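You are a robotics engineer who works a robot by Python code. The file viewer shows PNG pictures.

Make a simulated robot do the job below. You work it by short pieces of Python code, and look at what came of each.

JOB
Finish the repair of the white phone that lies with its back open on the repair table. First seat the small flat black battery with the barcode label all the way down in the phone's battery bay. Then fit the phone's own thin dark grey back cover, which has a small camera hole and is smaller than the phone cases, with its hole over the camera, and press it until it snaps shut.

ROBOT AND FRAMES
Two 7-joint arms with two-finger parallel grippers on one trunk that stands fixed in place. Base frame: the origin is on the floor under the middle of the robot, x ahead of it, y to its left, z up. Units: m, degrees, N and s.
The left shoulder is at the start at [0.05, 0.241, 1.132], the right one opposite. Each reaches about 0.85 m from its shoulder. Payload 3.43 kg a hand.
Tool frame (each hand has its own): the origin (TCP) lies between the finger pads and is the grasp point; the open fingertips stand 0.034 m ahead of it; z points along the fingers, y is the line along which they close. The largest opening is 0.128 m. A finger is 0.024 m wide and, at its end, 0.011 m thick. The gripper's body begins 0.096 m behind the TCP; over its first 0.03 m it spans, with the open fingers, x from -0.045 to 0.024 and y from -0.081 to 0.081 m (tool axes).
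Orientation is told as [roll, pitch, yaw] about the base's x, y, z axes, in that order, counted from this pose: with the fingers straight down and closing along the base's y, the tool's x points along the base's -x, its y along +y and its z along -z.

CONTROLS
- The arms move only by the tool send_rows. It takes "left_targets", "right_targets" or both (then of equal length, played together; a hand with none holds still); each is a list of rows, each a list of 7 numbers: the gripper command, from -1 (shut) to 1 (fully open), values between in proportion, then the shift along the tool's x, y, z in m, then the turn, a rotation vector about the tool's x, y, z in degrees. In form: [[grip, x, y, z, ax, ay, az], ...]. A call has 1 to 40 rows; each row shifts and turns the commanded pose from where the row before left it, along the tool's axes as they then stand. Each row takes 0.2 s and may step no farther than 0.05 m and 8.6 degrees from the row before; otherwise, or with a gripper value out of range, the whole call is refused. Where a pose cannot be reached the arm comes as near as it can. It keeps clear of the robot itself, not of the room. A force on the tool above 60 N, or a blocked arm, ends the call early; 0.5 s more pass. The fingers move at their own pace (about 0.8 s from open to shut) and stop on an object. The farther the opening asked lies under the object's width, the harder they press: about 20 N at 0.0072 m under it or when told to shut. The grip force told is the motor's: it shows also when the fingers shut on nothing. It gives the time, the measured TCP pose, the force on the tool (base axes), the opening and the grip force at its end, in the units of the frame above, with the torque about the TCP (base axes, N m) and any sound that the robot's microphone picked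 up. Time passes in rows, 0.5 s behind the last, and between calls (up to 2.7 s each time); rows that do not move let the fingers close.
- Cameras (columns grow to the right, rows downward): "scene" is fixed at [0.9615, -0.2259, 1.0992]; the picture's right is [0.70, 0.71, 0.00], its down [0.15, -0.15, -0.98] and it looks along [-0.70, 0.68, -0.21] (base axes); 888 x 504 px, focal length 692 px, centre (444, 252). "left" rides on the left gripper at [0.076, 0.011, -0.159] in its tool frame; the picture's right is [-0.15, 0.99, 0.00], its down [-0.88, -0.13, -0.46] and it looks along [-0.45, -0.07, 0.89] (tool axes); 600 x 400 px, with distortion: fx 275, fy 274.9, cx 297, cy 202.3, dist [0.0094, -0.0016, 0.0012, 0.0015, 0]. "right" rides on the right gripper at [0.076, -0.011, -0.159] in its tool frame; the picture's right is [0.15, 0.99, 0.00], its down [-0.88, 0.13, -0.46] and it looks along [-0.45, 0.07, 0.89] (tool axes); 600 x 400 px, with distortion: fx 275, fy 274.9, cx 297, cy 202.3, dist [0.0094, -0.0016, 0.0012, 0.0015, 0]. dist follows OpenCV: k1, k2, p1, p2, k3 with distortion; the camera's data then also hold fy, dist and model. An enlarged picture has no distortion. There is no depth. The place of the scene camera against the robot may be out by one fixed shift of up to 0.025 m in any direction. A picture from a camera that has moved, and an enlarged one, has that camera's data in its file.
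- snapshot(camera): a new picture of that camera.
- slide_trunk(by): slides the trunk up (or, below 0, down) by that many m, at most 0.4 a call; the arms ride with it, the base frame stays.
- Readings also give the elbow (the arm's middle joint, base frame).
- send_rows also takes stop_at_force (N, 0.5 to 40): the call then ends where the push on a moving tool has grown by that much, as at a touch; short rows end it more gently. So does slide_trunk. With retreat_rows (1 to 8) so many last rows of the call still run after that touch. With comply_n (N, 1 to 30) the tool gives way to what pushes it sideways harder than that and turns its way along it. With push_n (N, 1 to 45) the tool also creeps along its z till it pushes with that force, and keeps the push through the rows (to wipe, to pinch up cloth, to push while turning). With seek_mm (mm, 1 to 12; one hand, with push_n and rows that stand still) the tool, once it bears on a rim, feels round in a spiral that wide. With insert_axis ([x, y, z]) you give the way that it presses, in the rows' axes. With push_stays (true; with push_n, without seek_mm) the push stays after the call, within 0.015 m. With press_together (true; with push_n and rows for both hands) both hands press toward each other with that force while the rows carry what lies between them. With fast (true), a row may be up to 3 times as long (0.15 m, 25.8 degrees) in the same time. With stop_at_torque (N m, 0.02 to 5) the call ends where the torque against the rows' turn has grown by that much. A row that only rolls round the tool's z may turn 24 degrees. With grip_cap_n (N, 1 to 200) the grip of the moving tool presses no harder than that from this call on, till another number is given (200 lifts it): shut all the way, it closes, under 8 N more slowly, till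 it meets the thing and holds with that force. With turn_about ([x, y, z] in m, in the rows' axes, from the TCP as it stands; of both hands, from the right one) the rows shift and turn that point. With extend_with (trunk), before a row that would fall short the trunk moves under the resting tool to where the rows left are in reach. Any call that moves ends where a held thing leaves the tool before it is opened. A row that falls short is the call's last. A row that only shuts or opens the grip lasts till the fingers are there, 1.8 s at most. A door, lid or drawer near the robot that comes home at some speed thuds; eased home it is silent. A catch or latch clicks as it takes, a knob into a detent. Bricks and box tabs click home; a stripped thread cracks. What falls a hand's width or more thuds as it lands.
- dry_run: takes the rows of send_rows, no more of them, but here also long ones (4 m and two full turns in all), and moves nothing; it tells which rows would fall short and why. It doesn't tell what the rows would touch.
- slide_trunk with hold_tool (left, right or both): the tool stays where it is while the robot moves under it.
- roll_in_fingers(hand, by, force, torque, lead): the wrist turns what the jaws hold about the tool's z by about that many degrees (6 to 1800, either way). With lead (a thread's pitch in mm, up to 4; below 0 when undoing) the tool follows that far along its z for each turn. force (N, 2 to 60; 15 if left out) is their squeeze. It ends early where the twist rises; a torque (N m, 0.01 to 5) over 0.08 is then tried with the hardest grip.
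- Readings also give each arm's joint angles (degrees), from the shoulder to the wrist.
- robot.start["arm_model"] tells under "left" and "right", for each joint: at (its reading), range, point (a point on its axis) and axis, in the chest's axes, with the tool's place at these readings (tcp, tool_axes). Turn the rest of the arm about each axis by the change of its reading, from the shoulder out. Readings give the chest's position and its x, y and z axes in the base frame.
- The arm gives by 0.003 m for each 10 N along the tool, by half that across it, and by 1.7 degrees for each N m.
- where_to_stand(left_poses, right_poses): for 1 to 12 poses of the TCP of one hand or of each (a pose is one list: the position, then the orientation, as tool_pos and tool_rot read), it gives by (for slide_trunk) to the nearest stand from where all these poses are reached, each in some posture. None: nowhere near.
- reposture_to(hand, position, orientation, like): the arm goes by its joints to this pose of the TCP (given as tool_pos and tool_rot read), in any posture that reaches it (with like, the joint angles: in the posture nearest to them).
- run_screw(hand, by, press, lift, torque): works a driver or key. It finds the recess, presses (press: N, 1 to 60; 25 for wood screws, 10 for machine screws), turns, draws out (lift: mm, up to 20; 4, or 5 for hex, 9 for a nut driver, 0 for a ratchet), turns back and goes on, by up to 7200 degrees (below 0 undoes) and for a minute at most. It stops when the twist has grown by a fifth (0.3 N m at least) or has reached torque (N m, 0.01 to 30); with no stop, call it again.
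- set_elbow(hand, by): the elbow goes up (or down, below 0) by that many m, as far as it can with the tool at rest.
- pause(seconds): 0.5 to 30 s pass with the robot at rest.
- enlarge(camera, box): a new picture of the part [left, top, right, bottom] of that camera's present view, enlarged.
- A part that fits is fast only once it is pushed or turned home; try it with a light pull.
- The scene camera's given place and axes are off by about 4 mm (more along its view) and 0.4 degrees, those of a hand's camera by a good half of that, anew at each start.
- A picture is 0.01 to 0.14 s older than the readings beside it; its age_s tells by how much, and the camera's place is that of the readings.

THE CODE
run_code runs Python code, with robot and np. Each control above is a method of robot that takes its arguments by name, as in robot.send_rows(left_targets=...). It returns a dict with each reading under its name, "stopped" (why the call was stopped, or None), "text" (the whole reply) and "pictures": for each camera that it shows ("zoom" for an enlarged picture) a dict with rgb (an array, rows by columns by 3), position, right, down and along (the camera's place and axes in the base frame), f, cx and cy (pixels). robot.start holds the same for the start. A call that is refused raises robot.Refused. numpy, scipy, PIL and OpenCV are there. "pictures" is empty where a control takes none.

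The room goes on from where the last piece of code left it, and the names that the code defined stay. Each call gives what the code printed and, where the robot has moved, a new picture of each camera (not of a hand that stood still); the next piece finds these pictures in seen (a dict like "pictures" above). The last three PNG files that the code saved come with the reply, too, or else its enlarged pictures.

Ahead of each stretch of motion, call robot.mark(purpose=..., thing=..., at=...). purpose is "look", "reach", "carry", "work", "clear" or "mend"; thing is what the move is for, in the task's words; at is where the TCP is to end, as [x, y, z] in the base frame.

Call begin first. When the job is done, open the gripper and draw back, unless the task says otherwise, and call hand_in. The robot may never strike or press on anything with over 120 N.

Request:
begin()

```text
The code runs in /workdir/runs/start0.
t: 0.0
left_tool_pos: [0.2696, 0.4008, 0.9947]
left_tool_rot: [0.0, 0.1, 0.0]
left_wrist_force: [1.2, -0.2, 0.2]
left_ft_torque: [0.0, 0.0, 0.04]
left_opening: 0.1277
left_finger_force: 0.0
left_joint angles: [37.9, 111.8, -25.6, 131.1, 112.1, -89.3, 29.3]
left_elbow: [-0.0028, 0.5338, 1.2286]
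right_tool_pos: [0.4402, 0.0186, 1.067]
right_tool_rot: [0.0, 0.0, 0.0]
right_wrist_force: [-0.9, -0.4, -0.4]
right_ft_torque: [-0.01, -0.01, 0.0]
right_opening: 0.1281
right_finger_force: 0.1
right_joint angles: [104.8, 6.2, -78.0, 78.5, 102.2, -105.9, 75.5]
right_elbow: [0.3476, -0.2549, 1.2119]
trunk travel left (down, up): [-0.303, 0.098]
chest position: [0.0, 0.0005, 1.1322]
chest axes: [[1.0, 0.0, 0.0], [0.0, 1.0, 0.0], [0.0, 0.0, 1.0]]
at 0 s; pictures: scene, right, left
```

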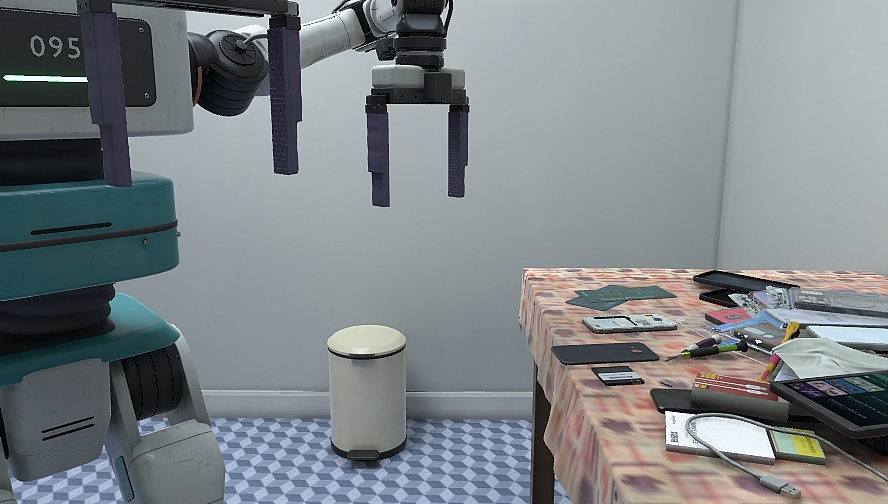

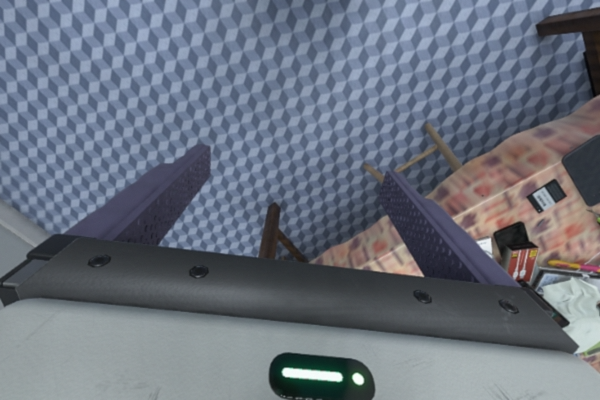

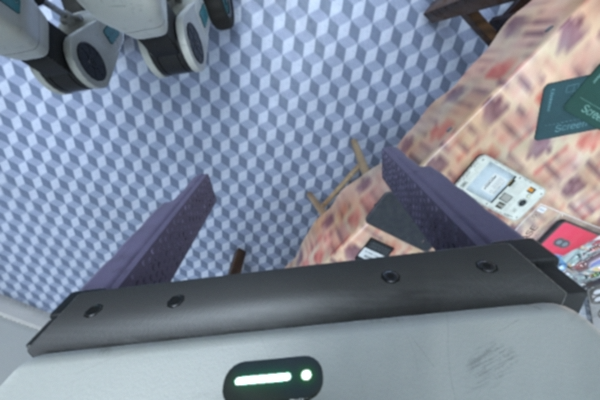

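```python
import numpy as np, cv2
from PIL import Image
S=robot.start
print(S.keys())
for k,v in S['pictures'].items():
    print(k,{a:(b if a!='rgb' else b.shape) for a,b in v.items()})
print(S['arm_model'])
z1=robot.enlarge(camera='scene',box=[540,290,720,400])
z2=robot.enlarge(camera='left',box=[440,130,590,230])
z3=robot.enlarge(camera='right',box=[480,130,600,230])
for z in (z1,z2,z3):
    print(z['text']); print({a:(b if a!='rgb' else b.shape) for a,b in z['pictures']['zoom'].items()})
```

```text
dict_keys(['stopped', 'text', 't', 'left_tool_pos', 'left_tool_rot', 'left_wrist_force', 'left_ft_torque', 'left_opening', 'left_finger_force', 'left_joint angles', 'left_elbow', 'right_tool_pos', 'right_tool_rot', 'right_wrist_force', 'right_ft_torque', 'right_opening', 'right_finger_force', 'right_joint angles', 'right_elbow', 'trunk travel left (down, up)', 'chest position', 'chest axes', 'pictures', 'arm_model'])
scene {'position': array([ 0.9615, -0.2259,  1.0992]), 'right': array([0.6993, 0.7148, 0.    ]), 'down': array([ 0.1501, -0.1469, -0.9777]), 'along': array([-0.6989,  0.6837, -0.21  ]), 'f': 692.4, 'cx': 444.0, 'cy': 252.0, 'age_s': 0.024, 'rgb': (504, 888, 3)}
right {'position': array([0.3642, 0.006 , 1.2241]), 'right': array([-0.1458,  0.9893, -0.001 ]), 'down': array([0.8808, 0.1303, 0.4551]), 'along': array([ 0.4505,  0.0655, -0.8904]), 'f': 275.0, 'cx': 297.0, 'cy': 202.3, 'fy': 274.9, 'dist': array([ 0.0094, -0.0016,  0.0012,  0.0015,  0.    ]), 'model': 'radial', 'age_s': 0.024, 'rgb': (400, 600, 3)}
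left {'position': array([0.1924, 0.4124, 1.1547]), 'right': array([0.146 , 0.9892, 0.0019]), 'down': array([ 0.8803, -0.1308,  0.456 ]), 'along': array([ 0.4513, -0.0651, -0.89  ]), 'f': 275.0, 'cx': 297.0, 'cy': 202.3, 'fy': 274.9, 'dist': array([ 0.0094, -0.0016,  0.0012,  0.0015,  0.    ]), 'model': 'radial', 'age_s': 0.019, 'rgb': (400, 600, 3)}
{'left': {'at': [37.94, 111.77, -25.58, 131.11, 112.15, -89.27, 29.34], 'range': [[-66.0, 170.0], [-23.0, 147.0], [-147.0, 147.0], [2.0, 144.0], [-164.0, 164.0], [-115.0, 115.0], [-172.0, 172.0]], 'point': [[0.05, 0.1767, 0.0], [0.05, 0.2411, 0.0], [0.0288, 0.3275, 0.0272], [-0.0015, 0.5322, 0.0954], [0.0913, 0.5013, 0.1018], [0.2691, 0.4014, 0.0992], [0.2691, 0.4014, 0.0442]], 'axis': [[0.0, -1.0, 0.0], [0.7886, 0.0, 0.6149], [0.2281, -0.9287, -0.2925], [0.1745, 0.3346, -0.9261], [-0.8717, 0.4899, 0.0127], [-0.49, -0.8717, -0.0002], [-0.0001, -0.0001, 1.0]], 'slides': [False, False, False, False, False, False, False], 'tcp': [0.2691, 0.4014, -0.1368], 'tool_axes': [[-1.0, -0.0001, -0.0001], [-0.0001, 1.0, 0.0001], [0.0001, 0.0001, -1.0]]}, 'right': {'at': [104.79, 6.23, -78.04, 78.5, 102.2, -105.9, 75.52], 'range': [[-66.0, 170.0], [-23.0, 147.0], [-147.0, 147.0], [2.0, 144.0], [-164.0, 164.0], [-115.0, 115.0], [-172.0, 172.0]], 'point': [[0.05, -0.1768, 0.0], [0.05, -0.2412, 0.0], [0.1394, -0.2512, 0.0236], [0.349, -0.2553, 0.0832], [0.3907, -0.1719, 0.1135], [0.4397, 0.0181, 0.1693], [0.4397, 0.018, 0.1143]], 'axis': [[0.0, -1.0, 0.0], [0.2553, 0.0, -0.9669], [0.9612, -0.1085, 0.2538], [-0.2715, -0.2061, 0.9401], [0.2403, 0.9314, 0.2735], [0.9683, -0.2499, 0.0], [-0.0002, -0.0005, -1.0]], 'slides': [False, False, False, False, False, False, False], 'tcp': [0.4397, 0.018, -0.0667], 'tool_axes': [[-1.0, -0.0001, 0.0002], [-0.0001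, 1.0, -0.0005], [-0.0002, -0.0005, -1.0]]}}
4.58 times; it has an f, cx and cy of its own
{'position': array([ 0.9615, -0.2259,  1.0992]), 'right': array([0.6993, 0.7148, 0.    ]), 'down': array([ 0.1501, -0.1469, -0.9777]), 'along': array([-0.6989,  0.6837, -0.21  ]), 'f': 3172.3, 'cx': -408.2, 'cy': -174.1, 'age_s': 0.024, 'rgb': (504, 888, 3)}
3.97 times; it has an f, cx and cy of its own
{'position': array([0.1924, 0.4124, 1.1547]), 'right': array([0.146 , 0.9892, 0.0019]), 'down': array([ 0.8803, -0.1308,  0.456 ]), 'along': array([ 0.4513, -0.0651, -0.89  ]), 'f': 1092.2, 'cx': -557.2, 'cy': 286.5, 'age_s': 0.019, 'rgb': (396, 600, 3)}
3.98 times; it has an f, cx and cy of its own
{'position': array([0.3642, 0.006 , 1.2241]), 'right': array([-0.1458,  0.9893, -0.001 ]), 'down': array([0.8808, 0.1303, 0.4551]), 'along': array([ 0.4505,  0.0655, -0.8904]), 'f': 1094.0, 'cx': -619.8, 'cy': 286.7, 'age_s': 0.024, 'rgb': (396, 600, 3)}
at 0 s; pictures: 002_zoom.png, 003_zoom.png, 004_zoom.png
```

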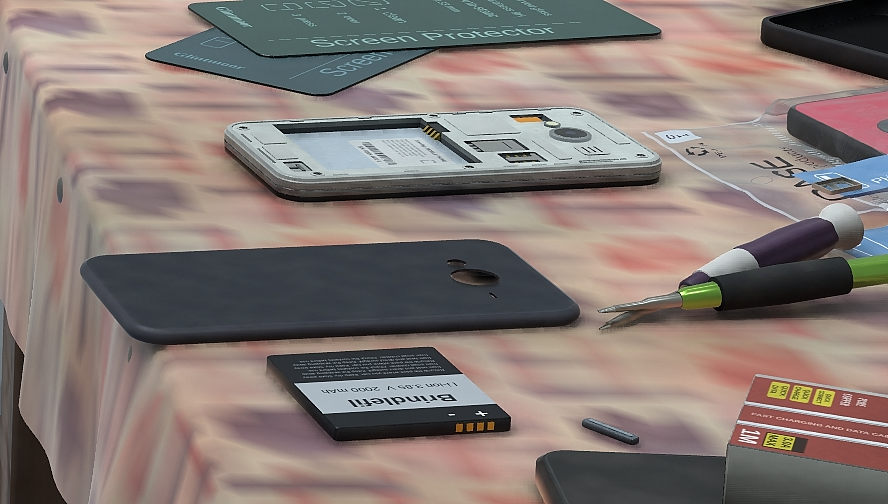

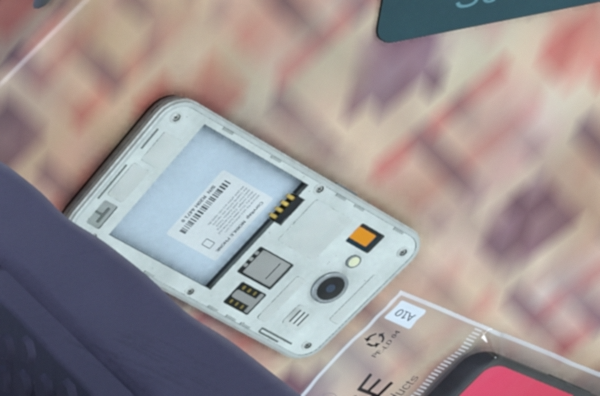

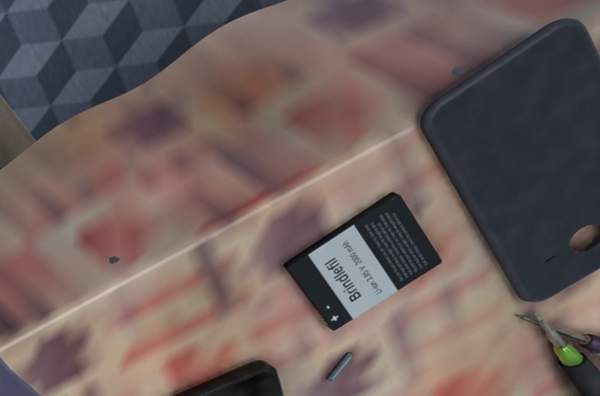

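```python
def ray(p,u,v):
    if 'dist' in p:
        K=np.array([[p['f'],0,p['cx']],[0,p.get('fy',p['f']),p['cy']],[0,0,1]])
        x,y=cv2.undistortPoints(np.array([[[u,v]]],float),K,np.array(p['dist']))[0,0]
    else:
        x=(u-p['cx'])/p['f']; y=(v-p['cy'])/p.get('fy',p['f'])
    d=p['along']+x*p['right']+y*p['down']
    return np.array(p['position'],float), d/np.linalg.norm(d)
def onz(p,u,v,z):
    o,d=ray(p,u,v); return o+d*(z-o[2])/d[2]
def tri(*obs):
    A=np.zeros((3,3));b=np.zeros(3);R=[]
    for p,u,v in obs:
        o,d=ray(p,u,v);M=np.eye(3)-np.outer(d,d);A+=M;b+=M@o;R.append((o,M))
    X=np.linalg.solve(A,b)
    return X,[round(float(np.linalg.norm(M@(X-o)))*1000,1) for o,M in R]
def proj(p,X):
    X=np.atleast_2d(X)-p['position']
    z=X@p['along'];x=X@p['right']/z;y=X@p['down']/z
    if 'dist' in p:
        k1,k2,p1,p2,k3=p['dist'];r2=x*x+y*y;c=1+k1*r2+k2*r2*r2
        x,y=x*c+2*p1*x*y+p2*(r2+2*x*x),y*c+p1*(r2+2*y*y)+2*p2*x*y
    return np.stack([p['cx']+p['f']*x,p['cy']+p.get('fy',p['f'])*y],-1)
def zoom(cam,box,name=None):
    p=robot.enlarge(camera=cam,box=[int(round(b)) for b in box])['pictures']['zoom']
    if name: Image.fromarray(p['rgb']).save(name)
    return p
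np.set_printoptions(precision=4,suppress=True)
Z1,Z2,Z3=[z['pictures']['zoom'] for z in (z1,z2,z3)]
sp=zoom('scene',[575,295,695,355],'a.png')
sb=zoom('scene',[545,330,675,400],'b.png')
lb=zoom('left',[340,180,460,270],'c.png')
```

```text
at 0 s; pictures: a.png, b.png, c.png
```

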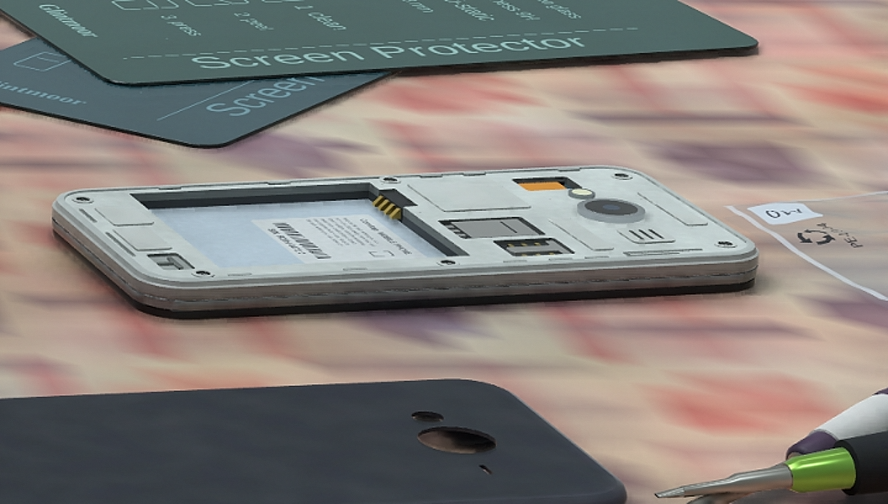

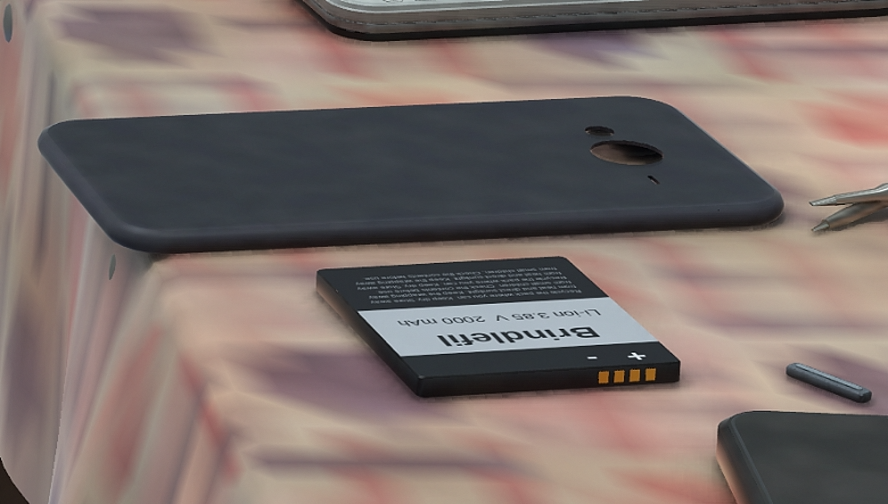

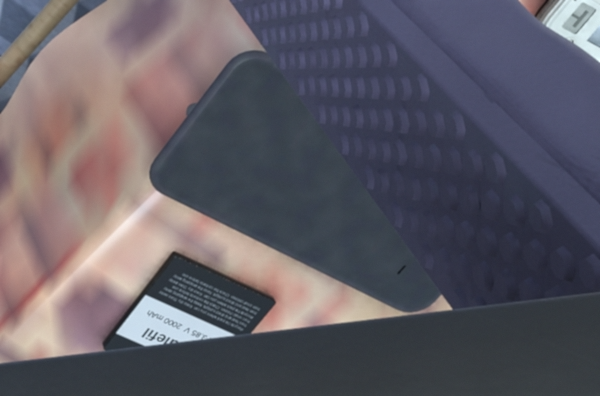

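```python
print('bat FL',tri((Z3,397,193),(lb,174,252)),tri((sb,316,270),(Z3,397,193),(lb,174,252)))
print('bat FR',tri((Z3,441,262),(lb,276,300)),tri((sb,565,257),(Z3,441,262),(lb,276,300)))
print('bat NR',tri((sb,680,362),(Z3,333,331)))
print('bat NL',tri((sb,420,377),(Z3,283,264)))
print('mic',tri((Z3,550,258),(lb,401,270)),tri((sb,654,180),(Z3,550,258),(lb,401,270)))
for a,b in [((82,199),(176,118)),((621,176),(402,252)),((726,243),(307,345)),((448,262),(190,291)),((391,179),(319,189)),((611,207),(329,288))]:
    print('phone',tri((sp,*a),(Z2,*b)))
```

```text
bat FL (array([0.4861, 0.5022, 0.7498]), [0.3, 0.3]) (array([0.4851, 0.5019, 0.7568]), [7.4, 4.7, 3.7])
bat FR (array([0.5161, 0.5431, 0.7499]), [0.3, 0.3]) (array([0.5149, 0.5424, 0.7567]), [7.2, 4.4, 3.7])
bat NR (array([0.559 , 0.5092, 0.7598]), [5.4, 5.4])
bat NL (array([0.5295, 0.4684, 0.7592]), [6.7, 6.7])
mic (array([0.5064, 0.592 , 0.7517]), [0.3, 0.3]) (array([0.5057, 0.5913, 0.7574]), [6.7, 4.3, 2.9])
phone (array([0.3644, 0.669 , 0.7636]), [4.2, 4.2])
phone (array([0.4363, 0.7686, 0.7624]), [4.5, 4.5])
phone (array([0.4757, 0.7401, 0.7626]), [4.7, 4.7])
phone (array([0.4418, 0.687 , 0.763 ]), [4.6, 4.6])
phone (array([0.4029, 0.7294, 0.7629]), [4.6, 4.6])
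phone (array([0.4482, 0.7422, 0.7638]), [4.7, 4.7])
at 0 s; pictures: none, as the robot has not moved
```

```python
from scipy.optimize import least_squares
obs=[[(sb,316,270),(Z3,397,193),(lb,174,252)],[(sb,565,257),(Z3,441,262),(lb,276,300)],[(sb,654,180),(Z3,550,258),(lb,401,270)],
[(sb,680,362),(Z3,333,331)],[(sb,420,377),(Z3,283,264)]]+[[(sp,*a),(Z2,*b)] for a,b in [((82,199),(176,118)),((621,176),(402,252)),((726,243),(307,345)),((448,262),(190,291)),((391,179),(319,189))]]
def sh(p,s):
    q=dict(p);q['position']=p['position']+s;return q
def res(s):
    r=[]
    for o in obs:
        oo=[(sh(o[0][0],s),)+tuple(o[0][1:])]+o[1:]
        X,_=tri(*oo)
        for p,u,v in oo:
            c,d=ray(p,u,v);r+=list((np.eye(3)-np.outer(d,d))@(X-c)*1000)
    return np.array(r+list(s*30))
f=least_squares(res,np.zeros(3),diff_step=None,x_scale=0.01);SS=f.x;print(SS)
for o in obs: print(tri((sh(o[0][0],SS),)+tuple(o[0][1:]),*o[1:]))
def ortho(p,c,z,half=0.1,n=800,ang=0,grid=0.01):
    # picture right = direction ang, up = ang+90
    a=np.radians(ang);e1=np.array([np.cos(a),np.sin(a),0]);e2=np.array([-np.sin(a),np.cos(a),0])
    s=(np.arange(n)-n/2)*2*half/n
    U,V=np.meshgrid(s,-s)
    X=np.array([c[0],c[1],z])+U[...,None]*e1+V[...,None]*e2
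    uv=proj(p,X.reshape(-1,3)).reshape(n,n,2).astype(np.float32)
    im=cv2.remap(p['rgb'],uv[...,0],uv[...,1],cv2.INTER_CUBIC)
    return im
full=zoom('scene',[500,250,888,504])
Image.fromarray(ortho(sh(full,SS),(0.5,0.62),0.748,half=0.25,n=1000)).save('a.png')
Image.fromarray(ortho(S['pictures']['left'],(0.5,0.62),0.75,half=0.25,n=1000)).save('b.png')
Image.fromarray(ortho(S['pictures']['right'],(0.5,0.62),0.75,half=0.25,n=1000)).save('c.png')
```

```text
[ 0.0099 -0.0221 -0.0039]
(array([0.4859, 0.502 , 0.7501]), [0.1, 0.3, 0.3])
(array([0.5161, 0.5431, 0.75  ]), [0.1, 0.2, 0.3])
(array([0.5068, 0.5925, 0.7509]), [0.2, 0.4, 0.4])
(array([0.5591, 0.5121, 0.7501]), [0.2, 0.2])
(array([0.5291, 0.4703, 0.7496]), [0.9, 0.9])
(array([0.364 , 0.6694, 0.7555]), [0.7, 0.7])
(array([0.4369, 0.7704, 0.7545]), [0.0, 0.0])
(array([0.4769, 0.7417, 0.7546]), [0.2, 0.2])
(array([0.4425, 0.6878, 0.7549]), [0.1, 0.1])
(array([0.403 , 0.7307, 0.755 ]), [0.1, 0.1])
at 0 s; pictures: a.png, b.png, c.png
```

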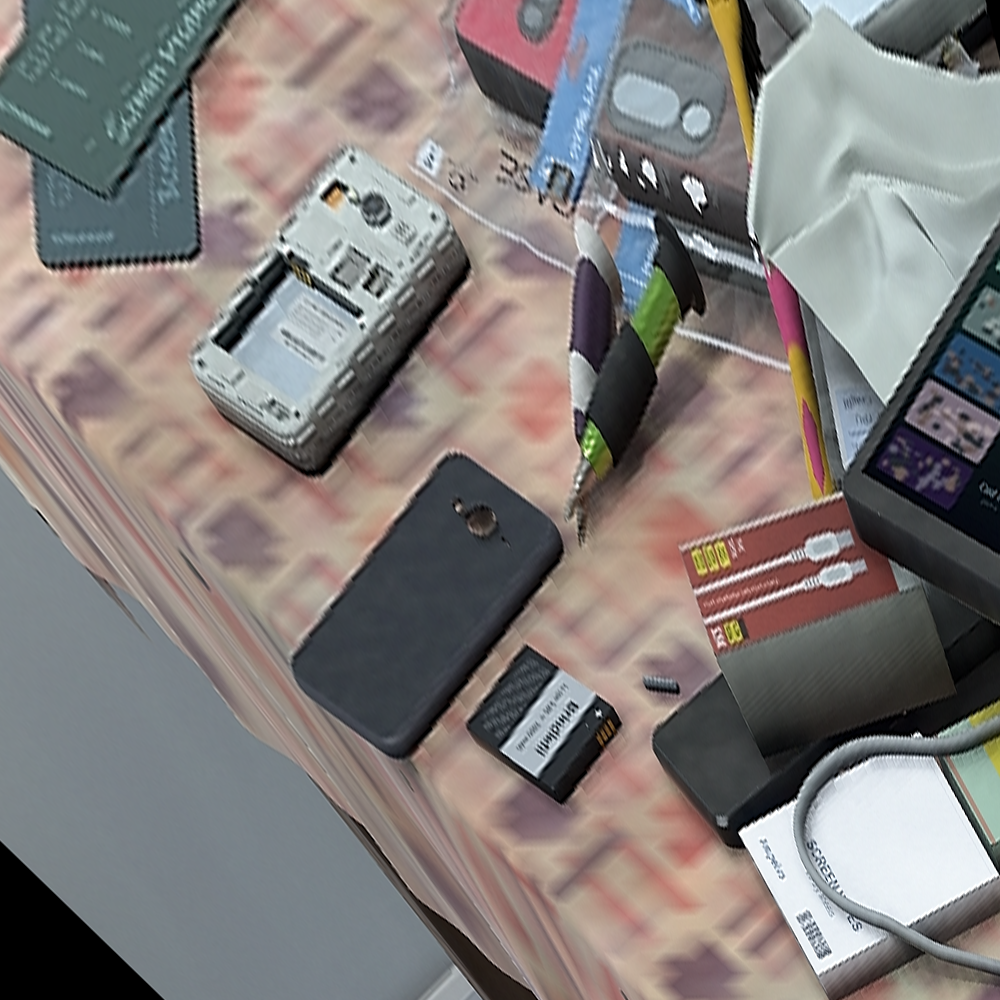

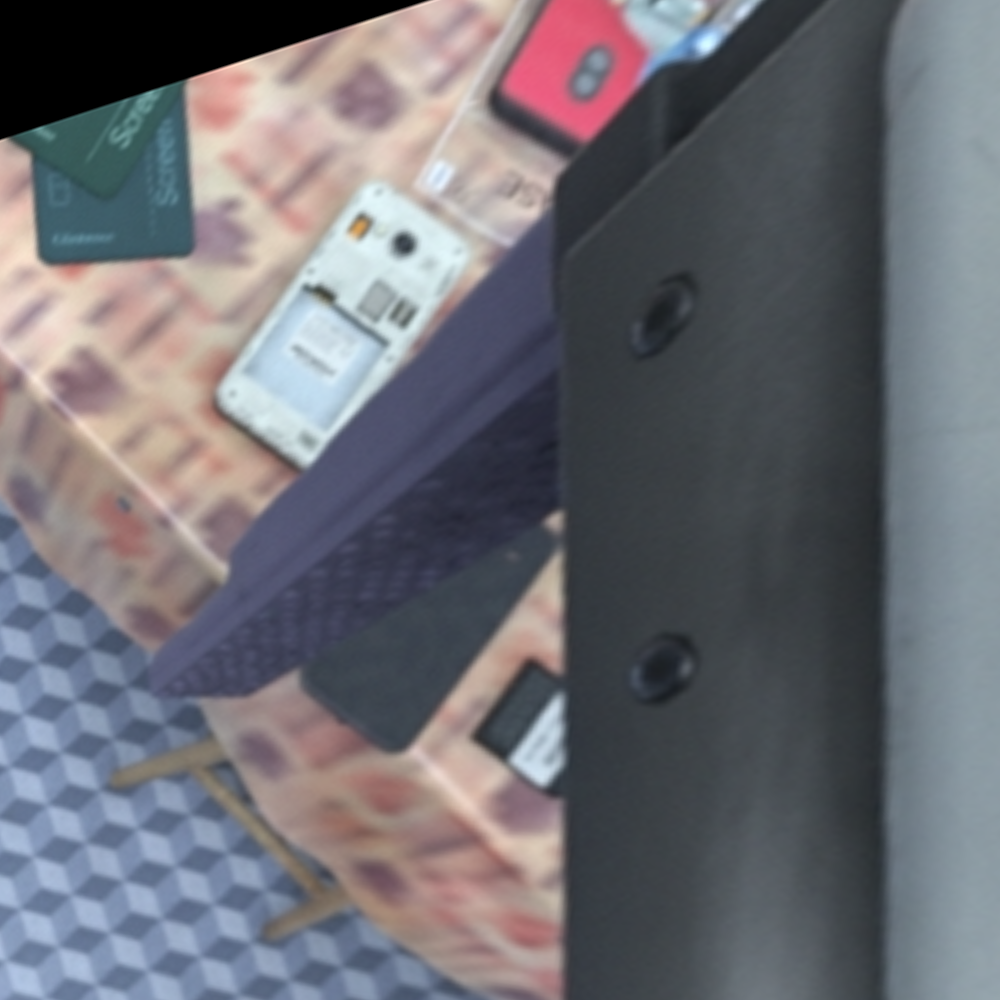

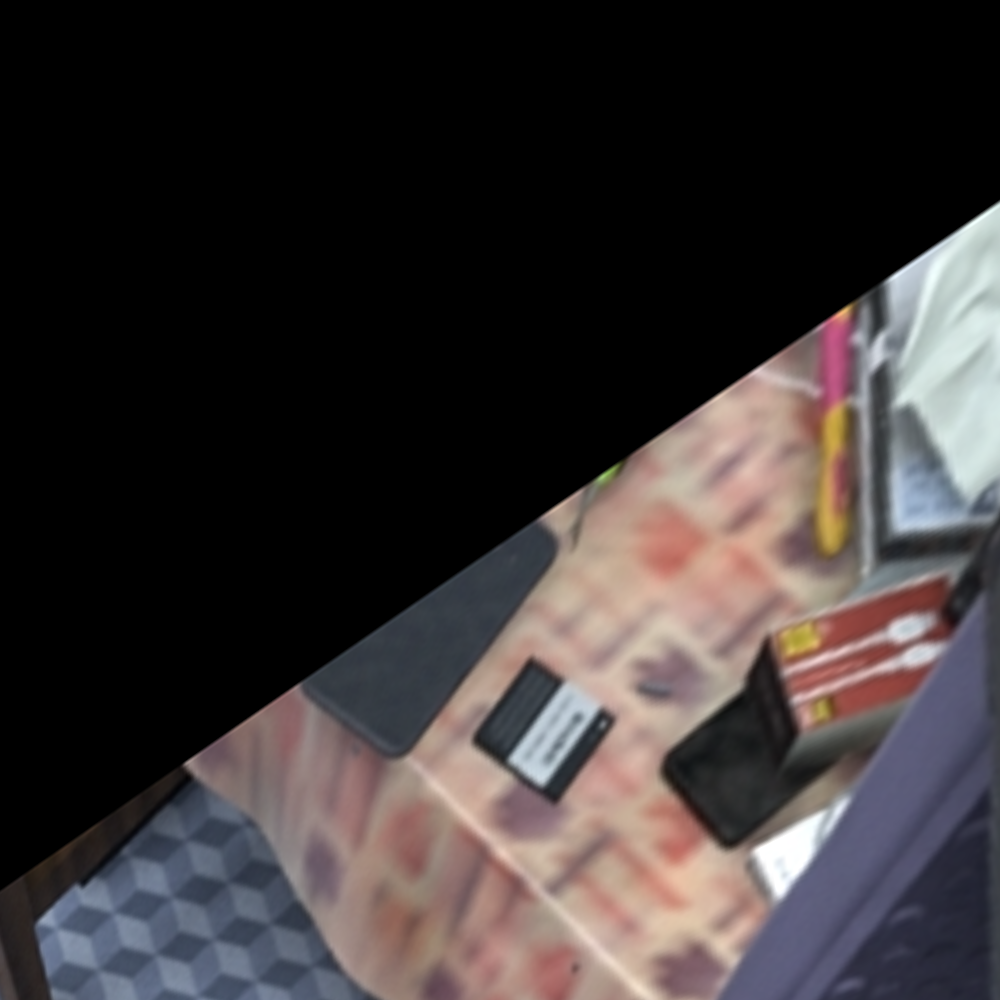

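```python
from scipy.spatial.transform import Rotation as Rot, Slerp
R0=np.diag([-1.,1,-1])
def Rof(rpy): return Rot.from_euler('xyz',rpy,degrees=True).as_matrix()@R0
def rpyof(R): return Rot.from_matrix(R@R0.T).as_euler('xyz',degrees=True)
def gval(w): return float(np.clip(2*w/0.128-1,-1,1))
def rows_from(p0,Rs,poses,grips):
    rows=[];p=np.array(p0,float);R=Rs
    for (q,Q),g in zip(poses,grips):
        d=R.T@(np.array(q)-p);r=Rot.from_matrix(R.T@Q).as_rotvec(degrees=True)
        rows.append([float(g)]+[float(x) for x in d]+[float(x) for x in r]);p=np.array(q,float);R=Q
    return rows
print(robot.where_to_stand(left_poses=[[0.5225,0.507,0.78,0,0,-36],[0.5225,0.507,0.85,0,0,-36],[0.405,0.69,0.79,0,0,54],[0.405,0.69,0.86,0,0,54],[0.465,0.565,0.78,0,0,54],[0.455,0.755,0.79,0,0,54],[0.455,0.755,0.85,0,0,54]])['text'])
a=zoom('scene',[660,255,888,385],'a.png');b=zoom('scene',[640,360,888,504],'b.png');c=zoom('scene',[600,305,660,339],'c.png')
```

```text
by: None
at 0 s; pictures: scene, a.png, b.png, c.png
```

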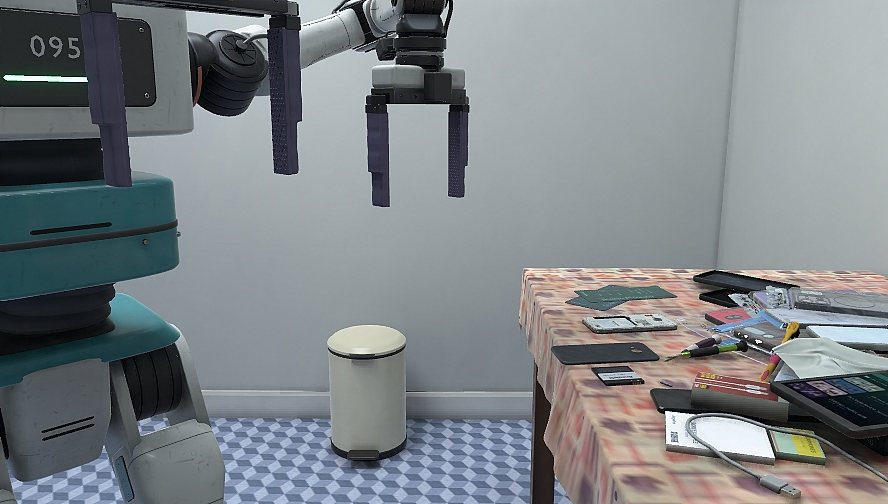

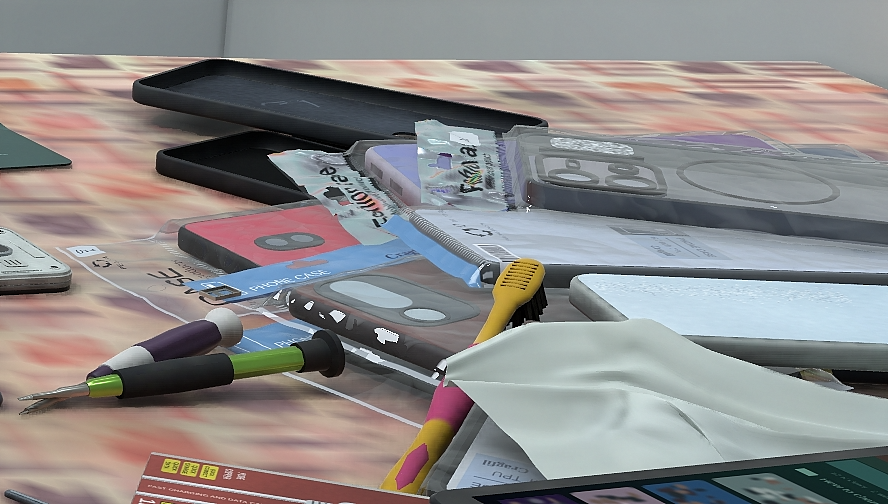

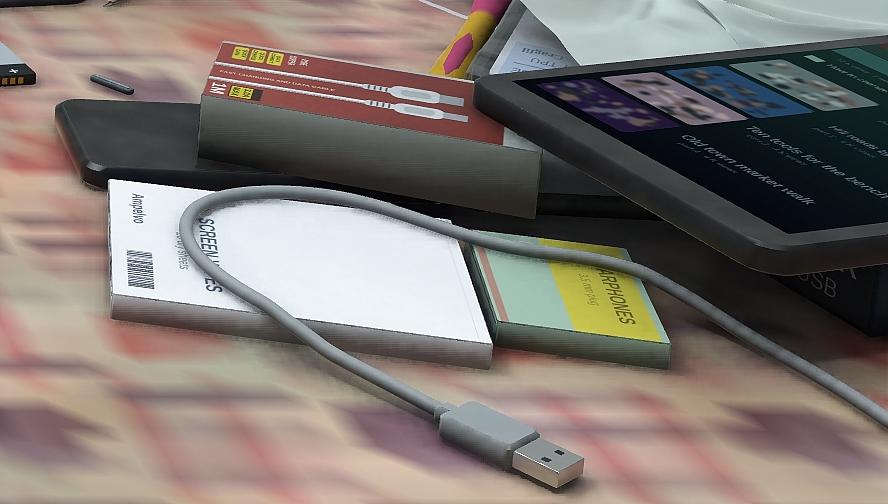

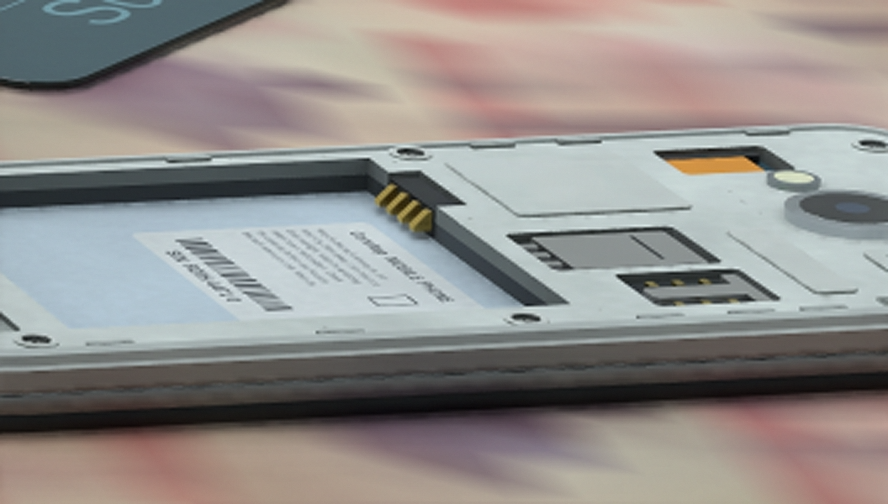

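```python
P=[[0.5225,0.507,0.78,0,0,-36],[0.5225,0.507,0.85,0,0,-36],[0.405,0.69,0.79,0,0,54],[0.405,0.69,0.86,0,0,54],[0.465,0.565,0.78,0,0,54],[0.42,0.705,0.79,0,0,54],[0.44,0.735,0.79,0,0,54],[0.455,0.755,0.79,0,0,54],[0.455,0.755,0.85,0,0,54],[0.455,0.755,0.79,0,-10,54]]
for p in P: print(p,robot.where_to_stand(left_poses=[p])['text'])
```

```text
[0.5225, 0.507, 0.78, 0, 0, -36] by: -0.1
[0.5225, 0.507, 0.85, 0, 0, -36] by: 0.0
[0.405, 0.69, 0.79, 0, 0, 54] by: -0.1
[0.405, 0.69, 0.86, 0, 0, 54] by: 0.0
[0.465, 0.565, 0.78, 0, 0, 54] by: -0.1
[0.42, 0.705, 0.79, 0, 0, 54] by: None
[0.44, 0.735, 0.79, 0, 0, 54] by: None
[0.455, 0.755, 0.79, 0, 0, 54] by: None
[0.455, 0.755, 0.85, 0, 0, 54] by: None
[0.455, 0.755, 0.79, 0, -10, 54] by: None
at 0 s; pictures: scene
```

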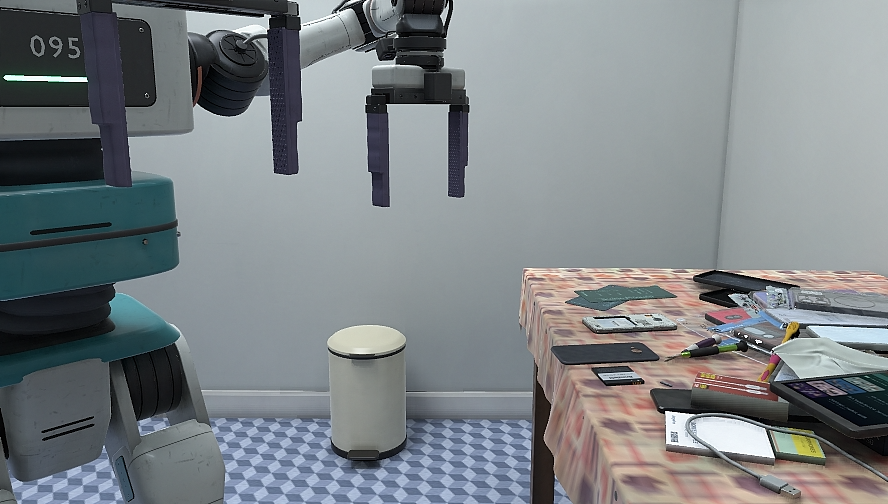

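```python
robot.mark(purpose='reach',thing='small flat black battery',at=[0.5225,0.507,0.78])
r=robot.slide_trunk(by=-0.1);print(r['text'])
last=r
L1=zoom('left',[490,130,600,260],'a.png')
```

```text
t: 1.8
left_tool_pos: [0.2692, 0.4016, 0.8958]
left_tool_rot: [0.0, 0.0, 0.0]
left_wrist_force: [-0.5, 0.2, -0.5]
left_ft_torque: [-0.02, 0.01, 0.01]
left_opening: 0.1277
left_finger_force: 0.1
left_joint angles: [38.1, 111.8, -25.5, 131.1, 112.2, -89.4, 29.3]
left_elbow: [0.0002, 0.5316, 1.1268]
right_tool_pos: [0.4401, 0.0188, 0.9656]
right_tool_rot: [0.0, 0.0, 0.0]
right_wrist_force: [-1.0, -0.4, -0.2]
right_ft_torque: [0.02, 0.0, 0.03]
right_opening: 0.1281
right_finger_force: 0.0
right_joint angles: [104.9, 6.2, -78.1, 78.4, 102.3, -105.9, 75.4]
right_elbow: [0.3484, -0.2547, 1.1183]
trunk travel left (down, up): [-0.203, 0.198]
chest position: [-0.0005, -0.0013, 1.0322]
chest axes: [[1.0, 0.0, 0.0001], [0.0, 1.0, 0.0001], [-0.0001, -0.0001, 1.0]]
at 2 s; pictures: scene, right, left, a.png
```

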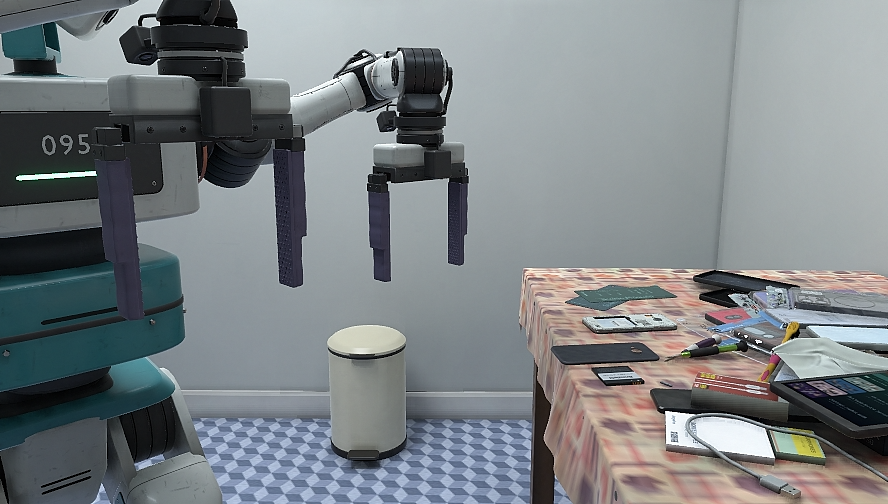

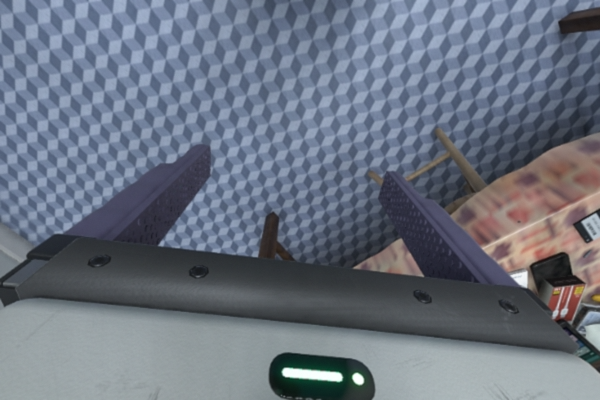

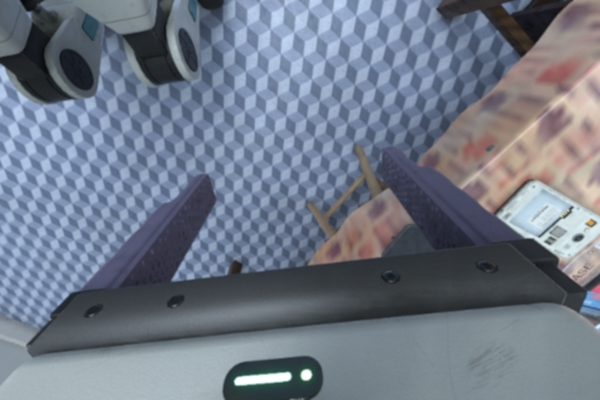

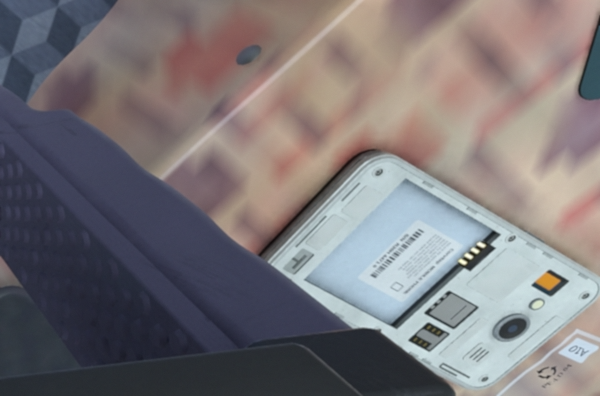

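```python
from scipy.interpolate import PchipInterpolator
def cur():
    return np.array(last['left_tool_pos']),Rof(last['left_tool_rot'])
def plan(wps,w0,w1,step=0.035,astep=6.5,p0=None,Rs=None,nmin=2,gspan=(0,1)):
    # wps: list of (pos,rpy); smooth path from the present pose
    if p0 is None: p0,Rs=cur()
    Ps=np.array([p0]+[np.array(w[0],float) for w in wps]);Rm=[Rs]+[Rof(w[1]) for w in wps]
    c=[0]
    for i in range(len(wps)):
        c.append(c[-1]+max(np.linalg.norm(Ps[i+1]-Ps[i])/step,np.linalg.norm(Rot.from_matrix(Rm[i].T@Rm[i+1]).as_rotvec(degrees=True))/astep,1e-3))
    c=np.array(c);pi=PchipInterpolator(c,Ps);sl=Slerp(c,Rot.from_matrix(Rm))
    n=max(nmin,int(np.ceil(c[-1]*1.15)))
    while True:
        t=np.arange(1,n+1)/n;s=np.clip((0.5*t+0.5*(3*t**2-2*t**3))*c[-1],0,c[-1])
        poses=[(pi(x),sl(x).as_matrix()) for x in s]
        tt=np.clip((t-gspan[0])/(gspan[1]-gspan[0]),0,1)
        g=[gval(w0+(w1-w0)*x) for x in tt]
        rows=rows_from(p0,Rs,poses,g);A=np.array(rows)
        if np.linalg.norm(A[:,1:4],axis=1).max()<0.049 and np.linalg.norm(A[:,4:],axis=1).max()<8.4: return rows
        n+=1
def brief(r):
    print('\n'.join(l for l in r['text'].split('\n') if not l.startswith(('right_','chest axes','trunk travel'))))
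def send(rows,**k):
    global last
    r=robot.send_rows(left_targets=rows,**k);last=r;brief(r);return r
rows=plan([((0.47,0.487,0.86),(0,0,-30)),((0.5225,0.507,0.82),(0,0,-36))],0.07,0.07)
d=robot.dry_run(left_targets=rows);print(len(rows),d['text'],d.keys())
```

```text
10 every row is in reach dict_keys(['stopped', 'text', 'every row is in reach', 'pictures'])
at 2 s; pictures: scene
```

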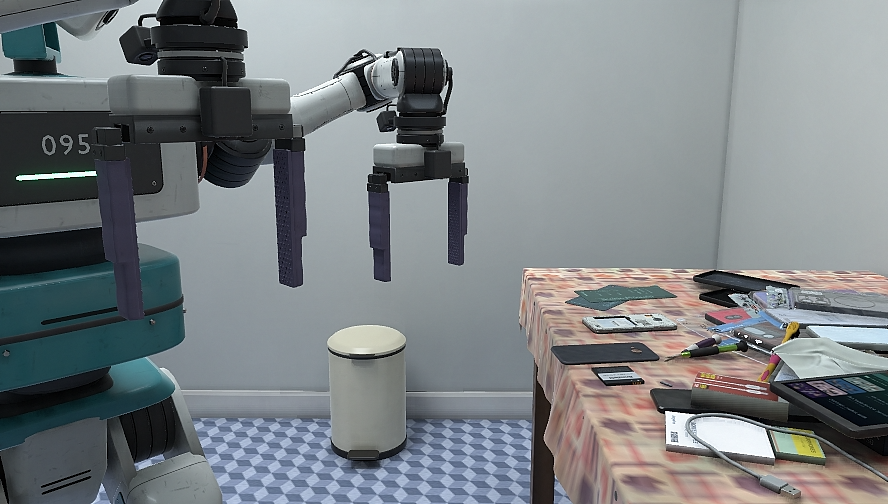

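```python
robot.mark(purpose='reach',thing='small flat black battery',at=[0.5225,0.507,0.82])
r=send(rows)
L2=zoom('left',[220,130,370,230],'a.png')
S2=zoom('scene',[560,300,700,395],'b.png')
```

```text
t: 4.4
left_tool_pos: [0.5214, 0.5067, 0.8196]
left_tool_rot: [-0.1, 0.0, -36.2]
left_wrist_force: [0.6, 0.3, 0.7]
left_ft_torque: [-0.01, 0.0, 0.01]
left_opening: 0.0696
left_finger_force: 0.0
left_joint angles: [-56.8, 130.0, 30.7, 62.7, 124.8, -73.4, -39.9]
left_elbow: [0.2336, 0.4719, 1.1325]
left joints allow a turn about the tool's z of: [130.0, -220.0]
chest position: [-0.0005, -0.0013, 1.032]
at 4 s; pictures: scene, left, a.png, b.png
```

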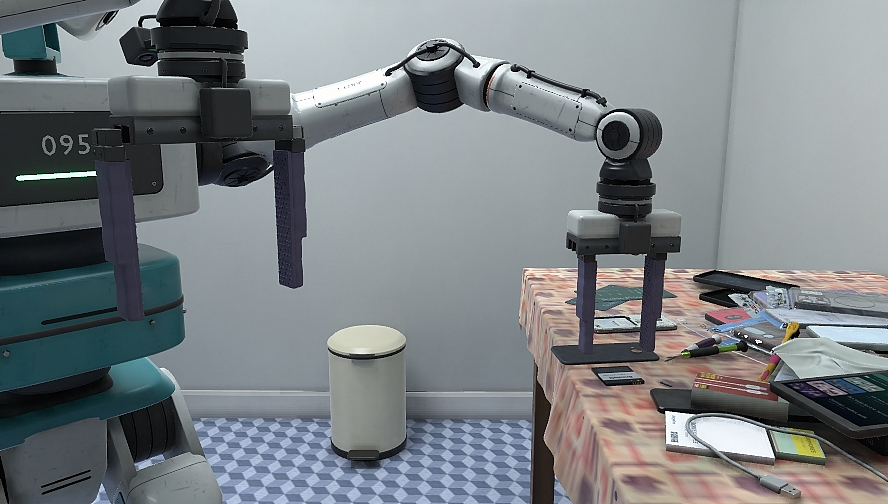

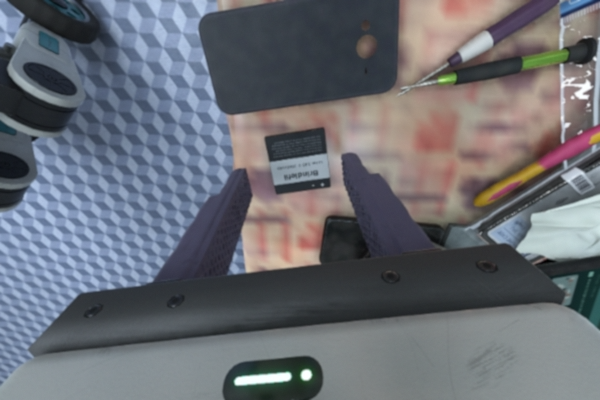

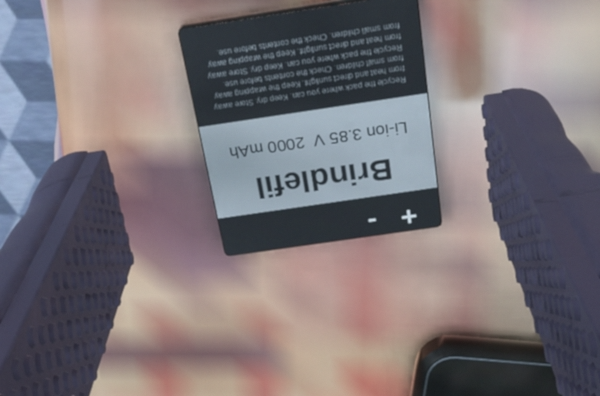

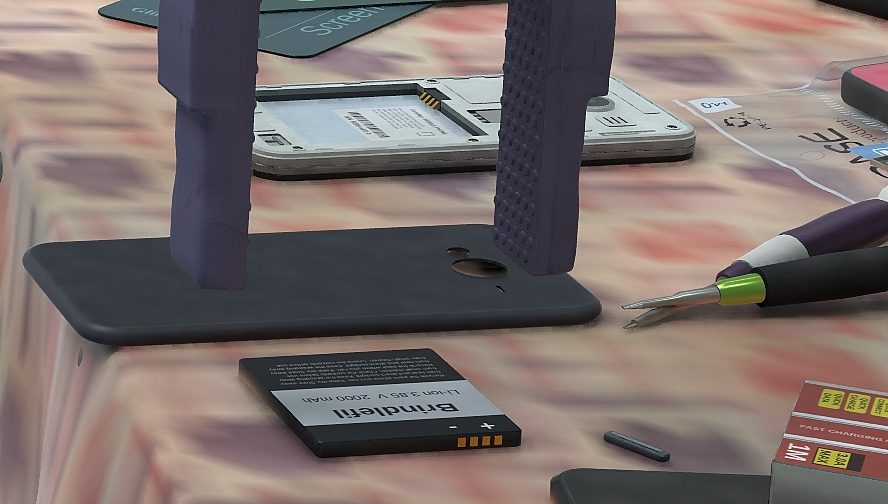

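```python
pose2=cur()
L2b=zoom('left',[240,120,354,196],'a.png')
L2c=zoom('left',[190,0,410,146],'b.png')
S2b=zoom('scene',[572,335,668,390],'c.png')
L2full=seen['left']
for p in (L2b,L2c,S2b): print({a:(b if a!='rgb' else b.shape) for a,b in p.items()})
```

```text
{'position': array([0.4673, 0.5598, 0.9778]), 'right': array([ 0.7034,  0.7108, -0.0041]), 'down': array([ 0.6338, -0.6245,  0.4564]), 'along': array([ 0.3219, -0.3237, -0.8898]), 'f': 1430.5, 'cx': 300.3, 'cy': 428.3, 'age_s': 0.022, 'rgb': (396, 600, 3)}
{'position': array([0.4673, 0.5598, 0.9778]), 'right': array([ 0.7034,  0.7108, -0.0041]), 'down': array([ 0.6338, -0.6245,  0.4564]), 'along': array([ 0.3219, -0.3237, -0.8898]), 'f': 746.5, 'cx': 292.4, 'cy': 548.4, 'age_s': 0.022, 'rgb': (396, 600, 3)}
{'position': array([ 0.9615, -0.2259,  1.0992]), 'right': array([0.6993, 0.7148, 0.    ]), 'down': array([ 0.1501, -0.1469, -0.9777]), 'along': array([-0.6989,  0.6837, -0.21  ]), 'f': 6344.6, 'cx': -1168.8, 'cy': -760.6, 'age_s': 0.027, 'rgb': (504, 888, 3)}
at 4 s; pictures: a.png, b.png, c.png
```

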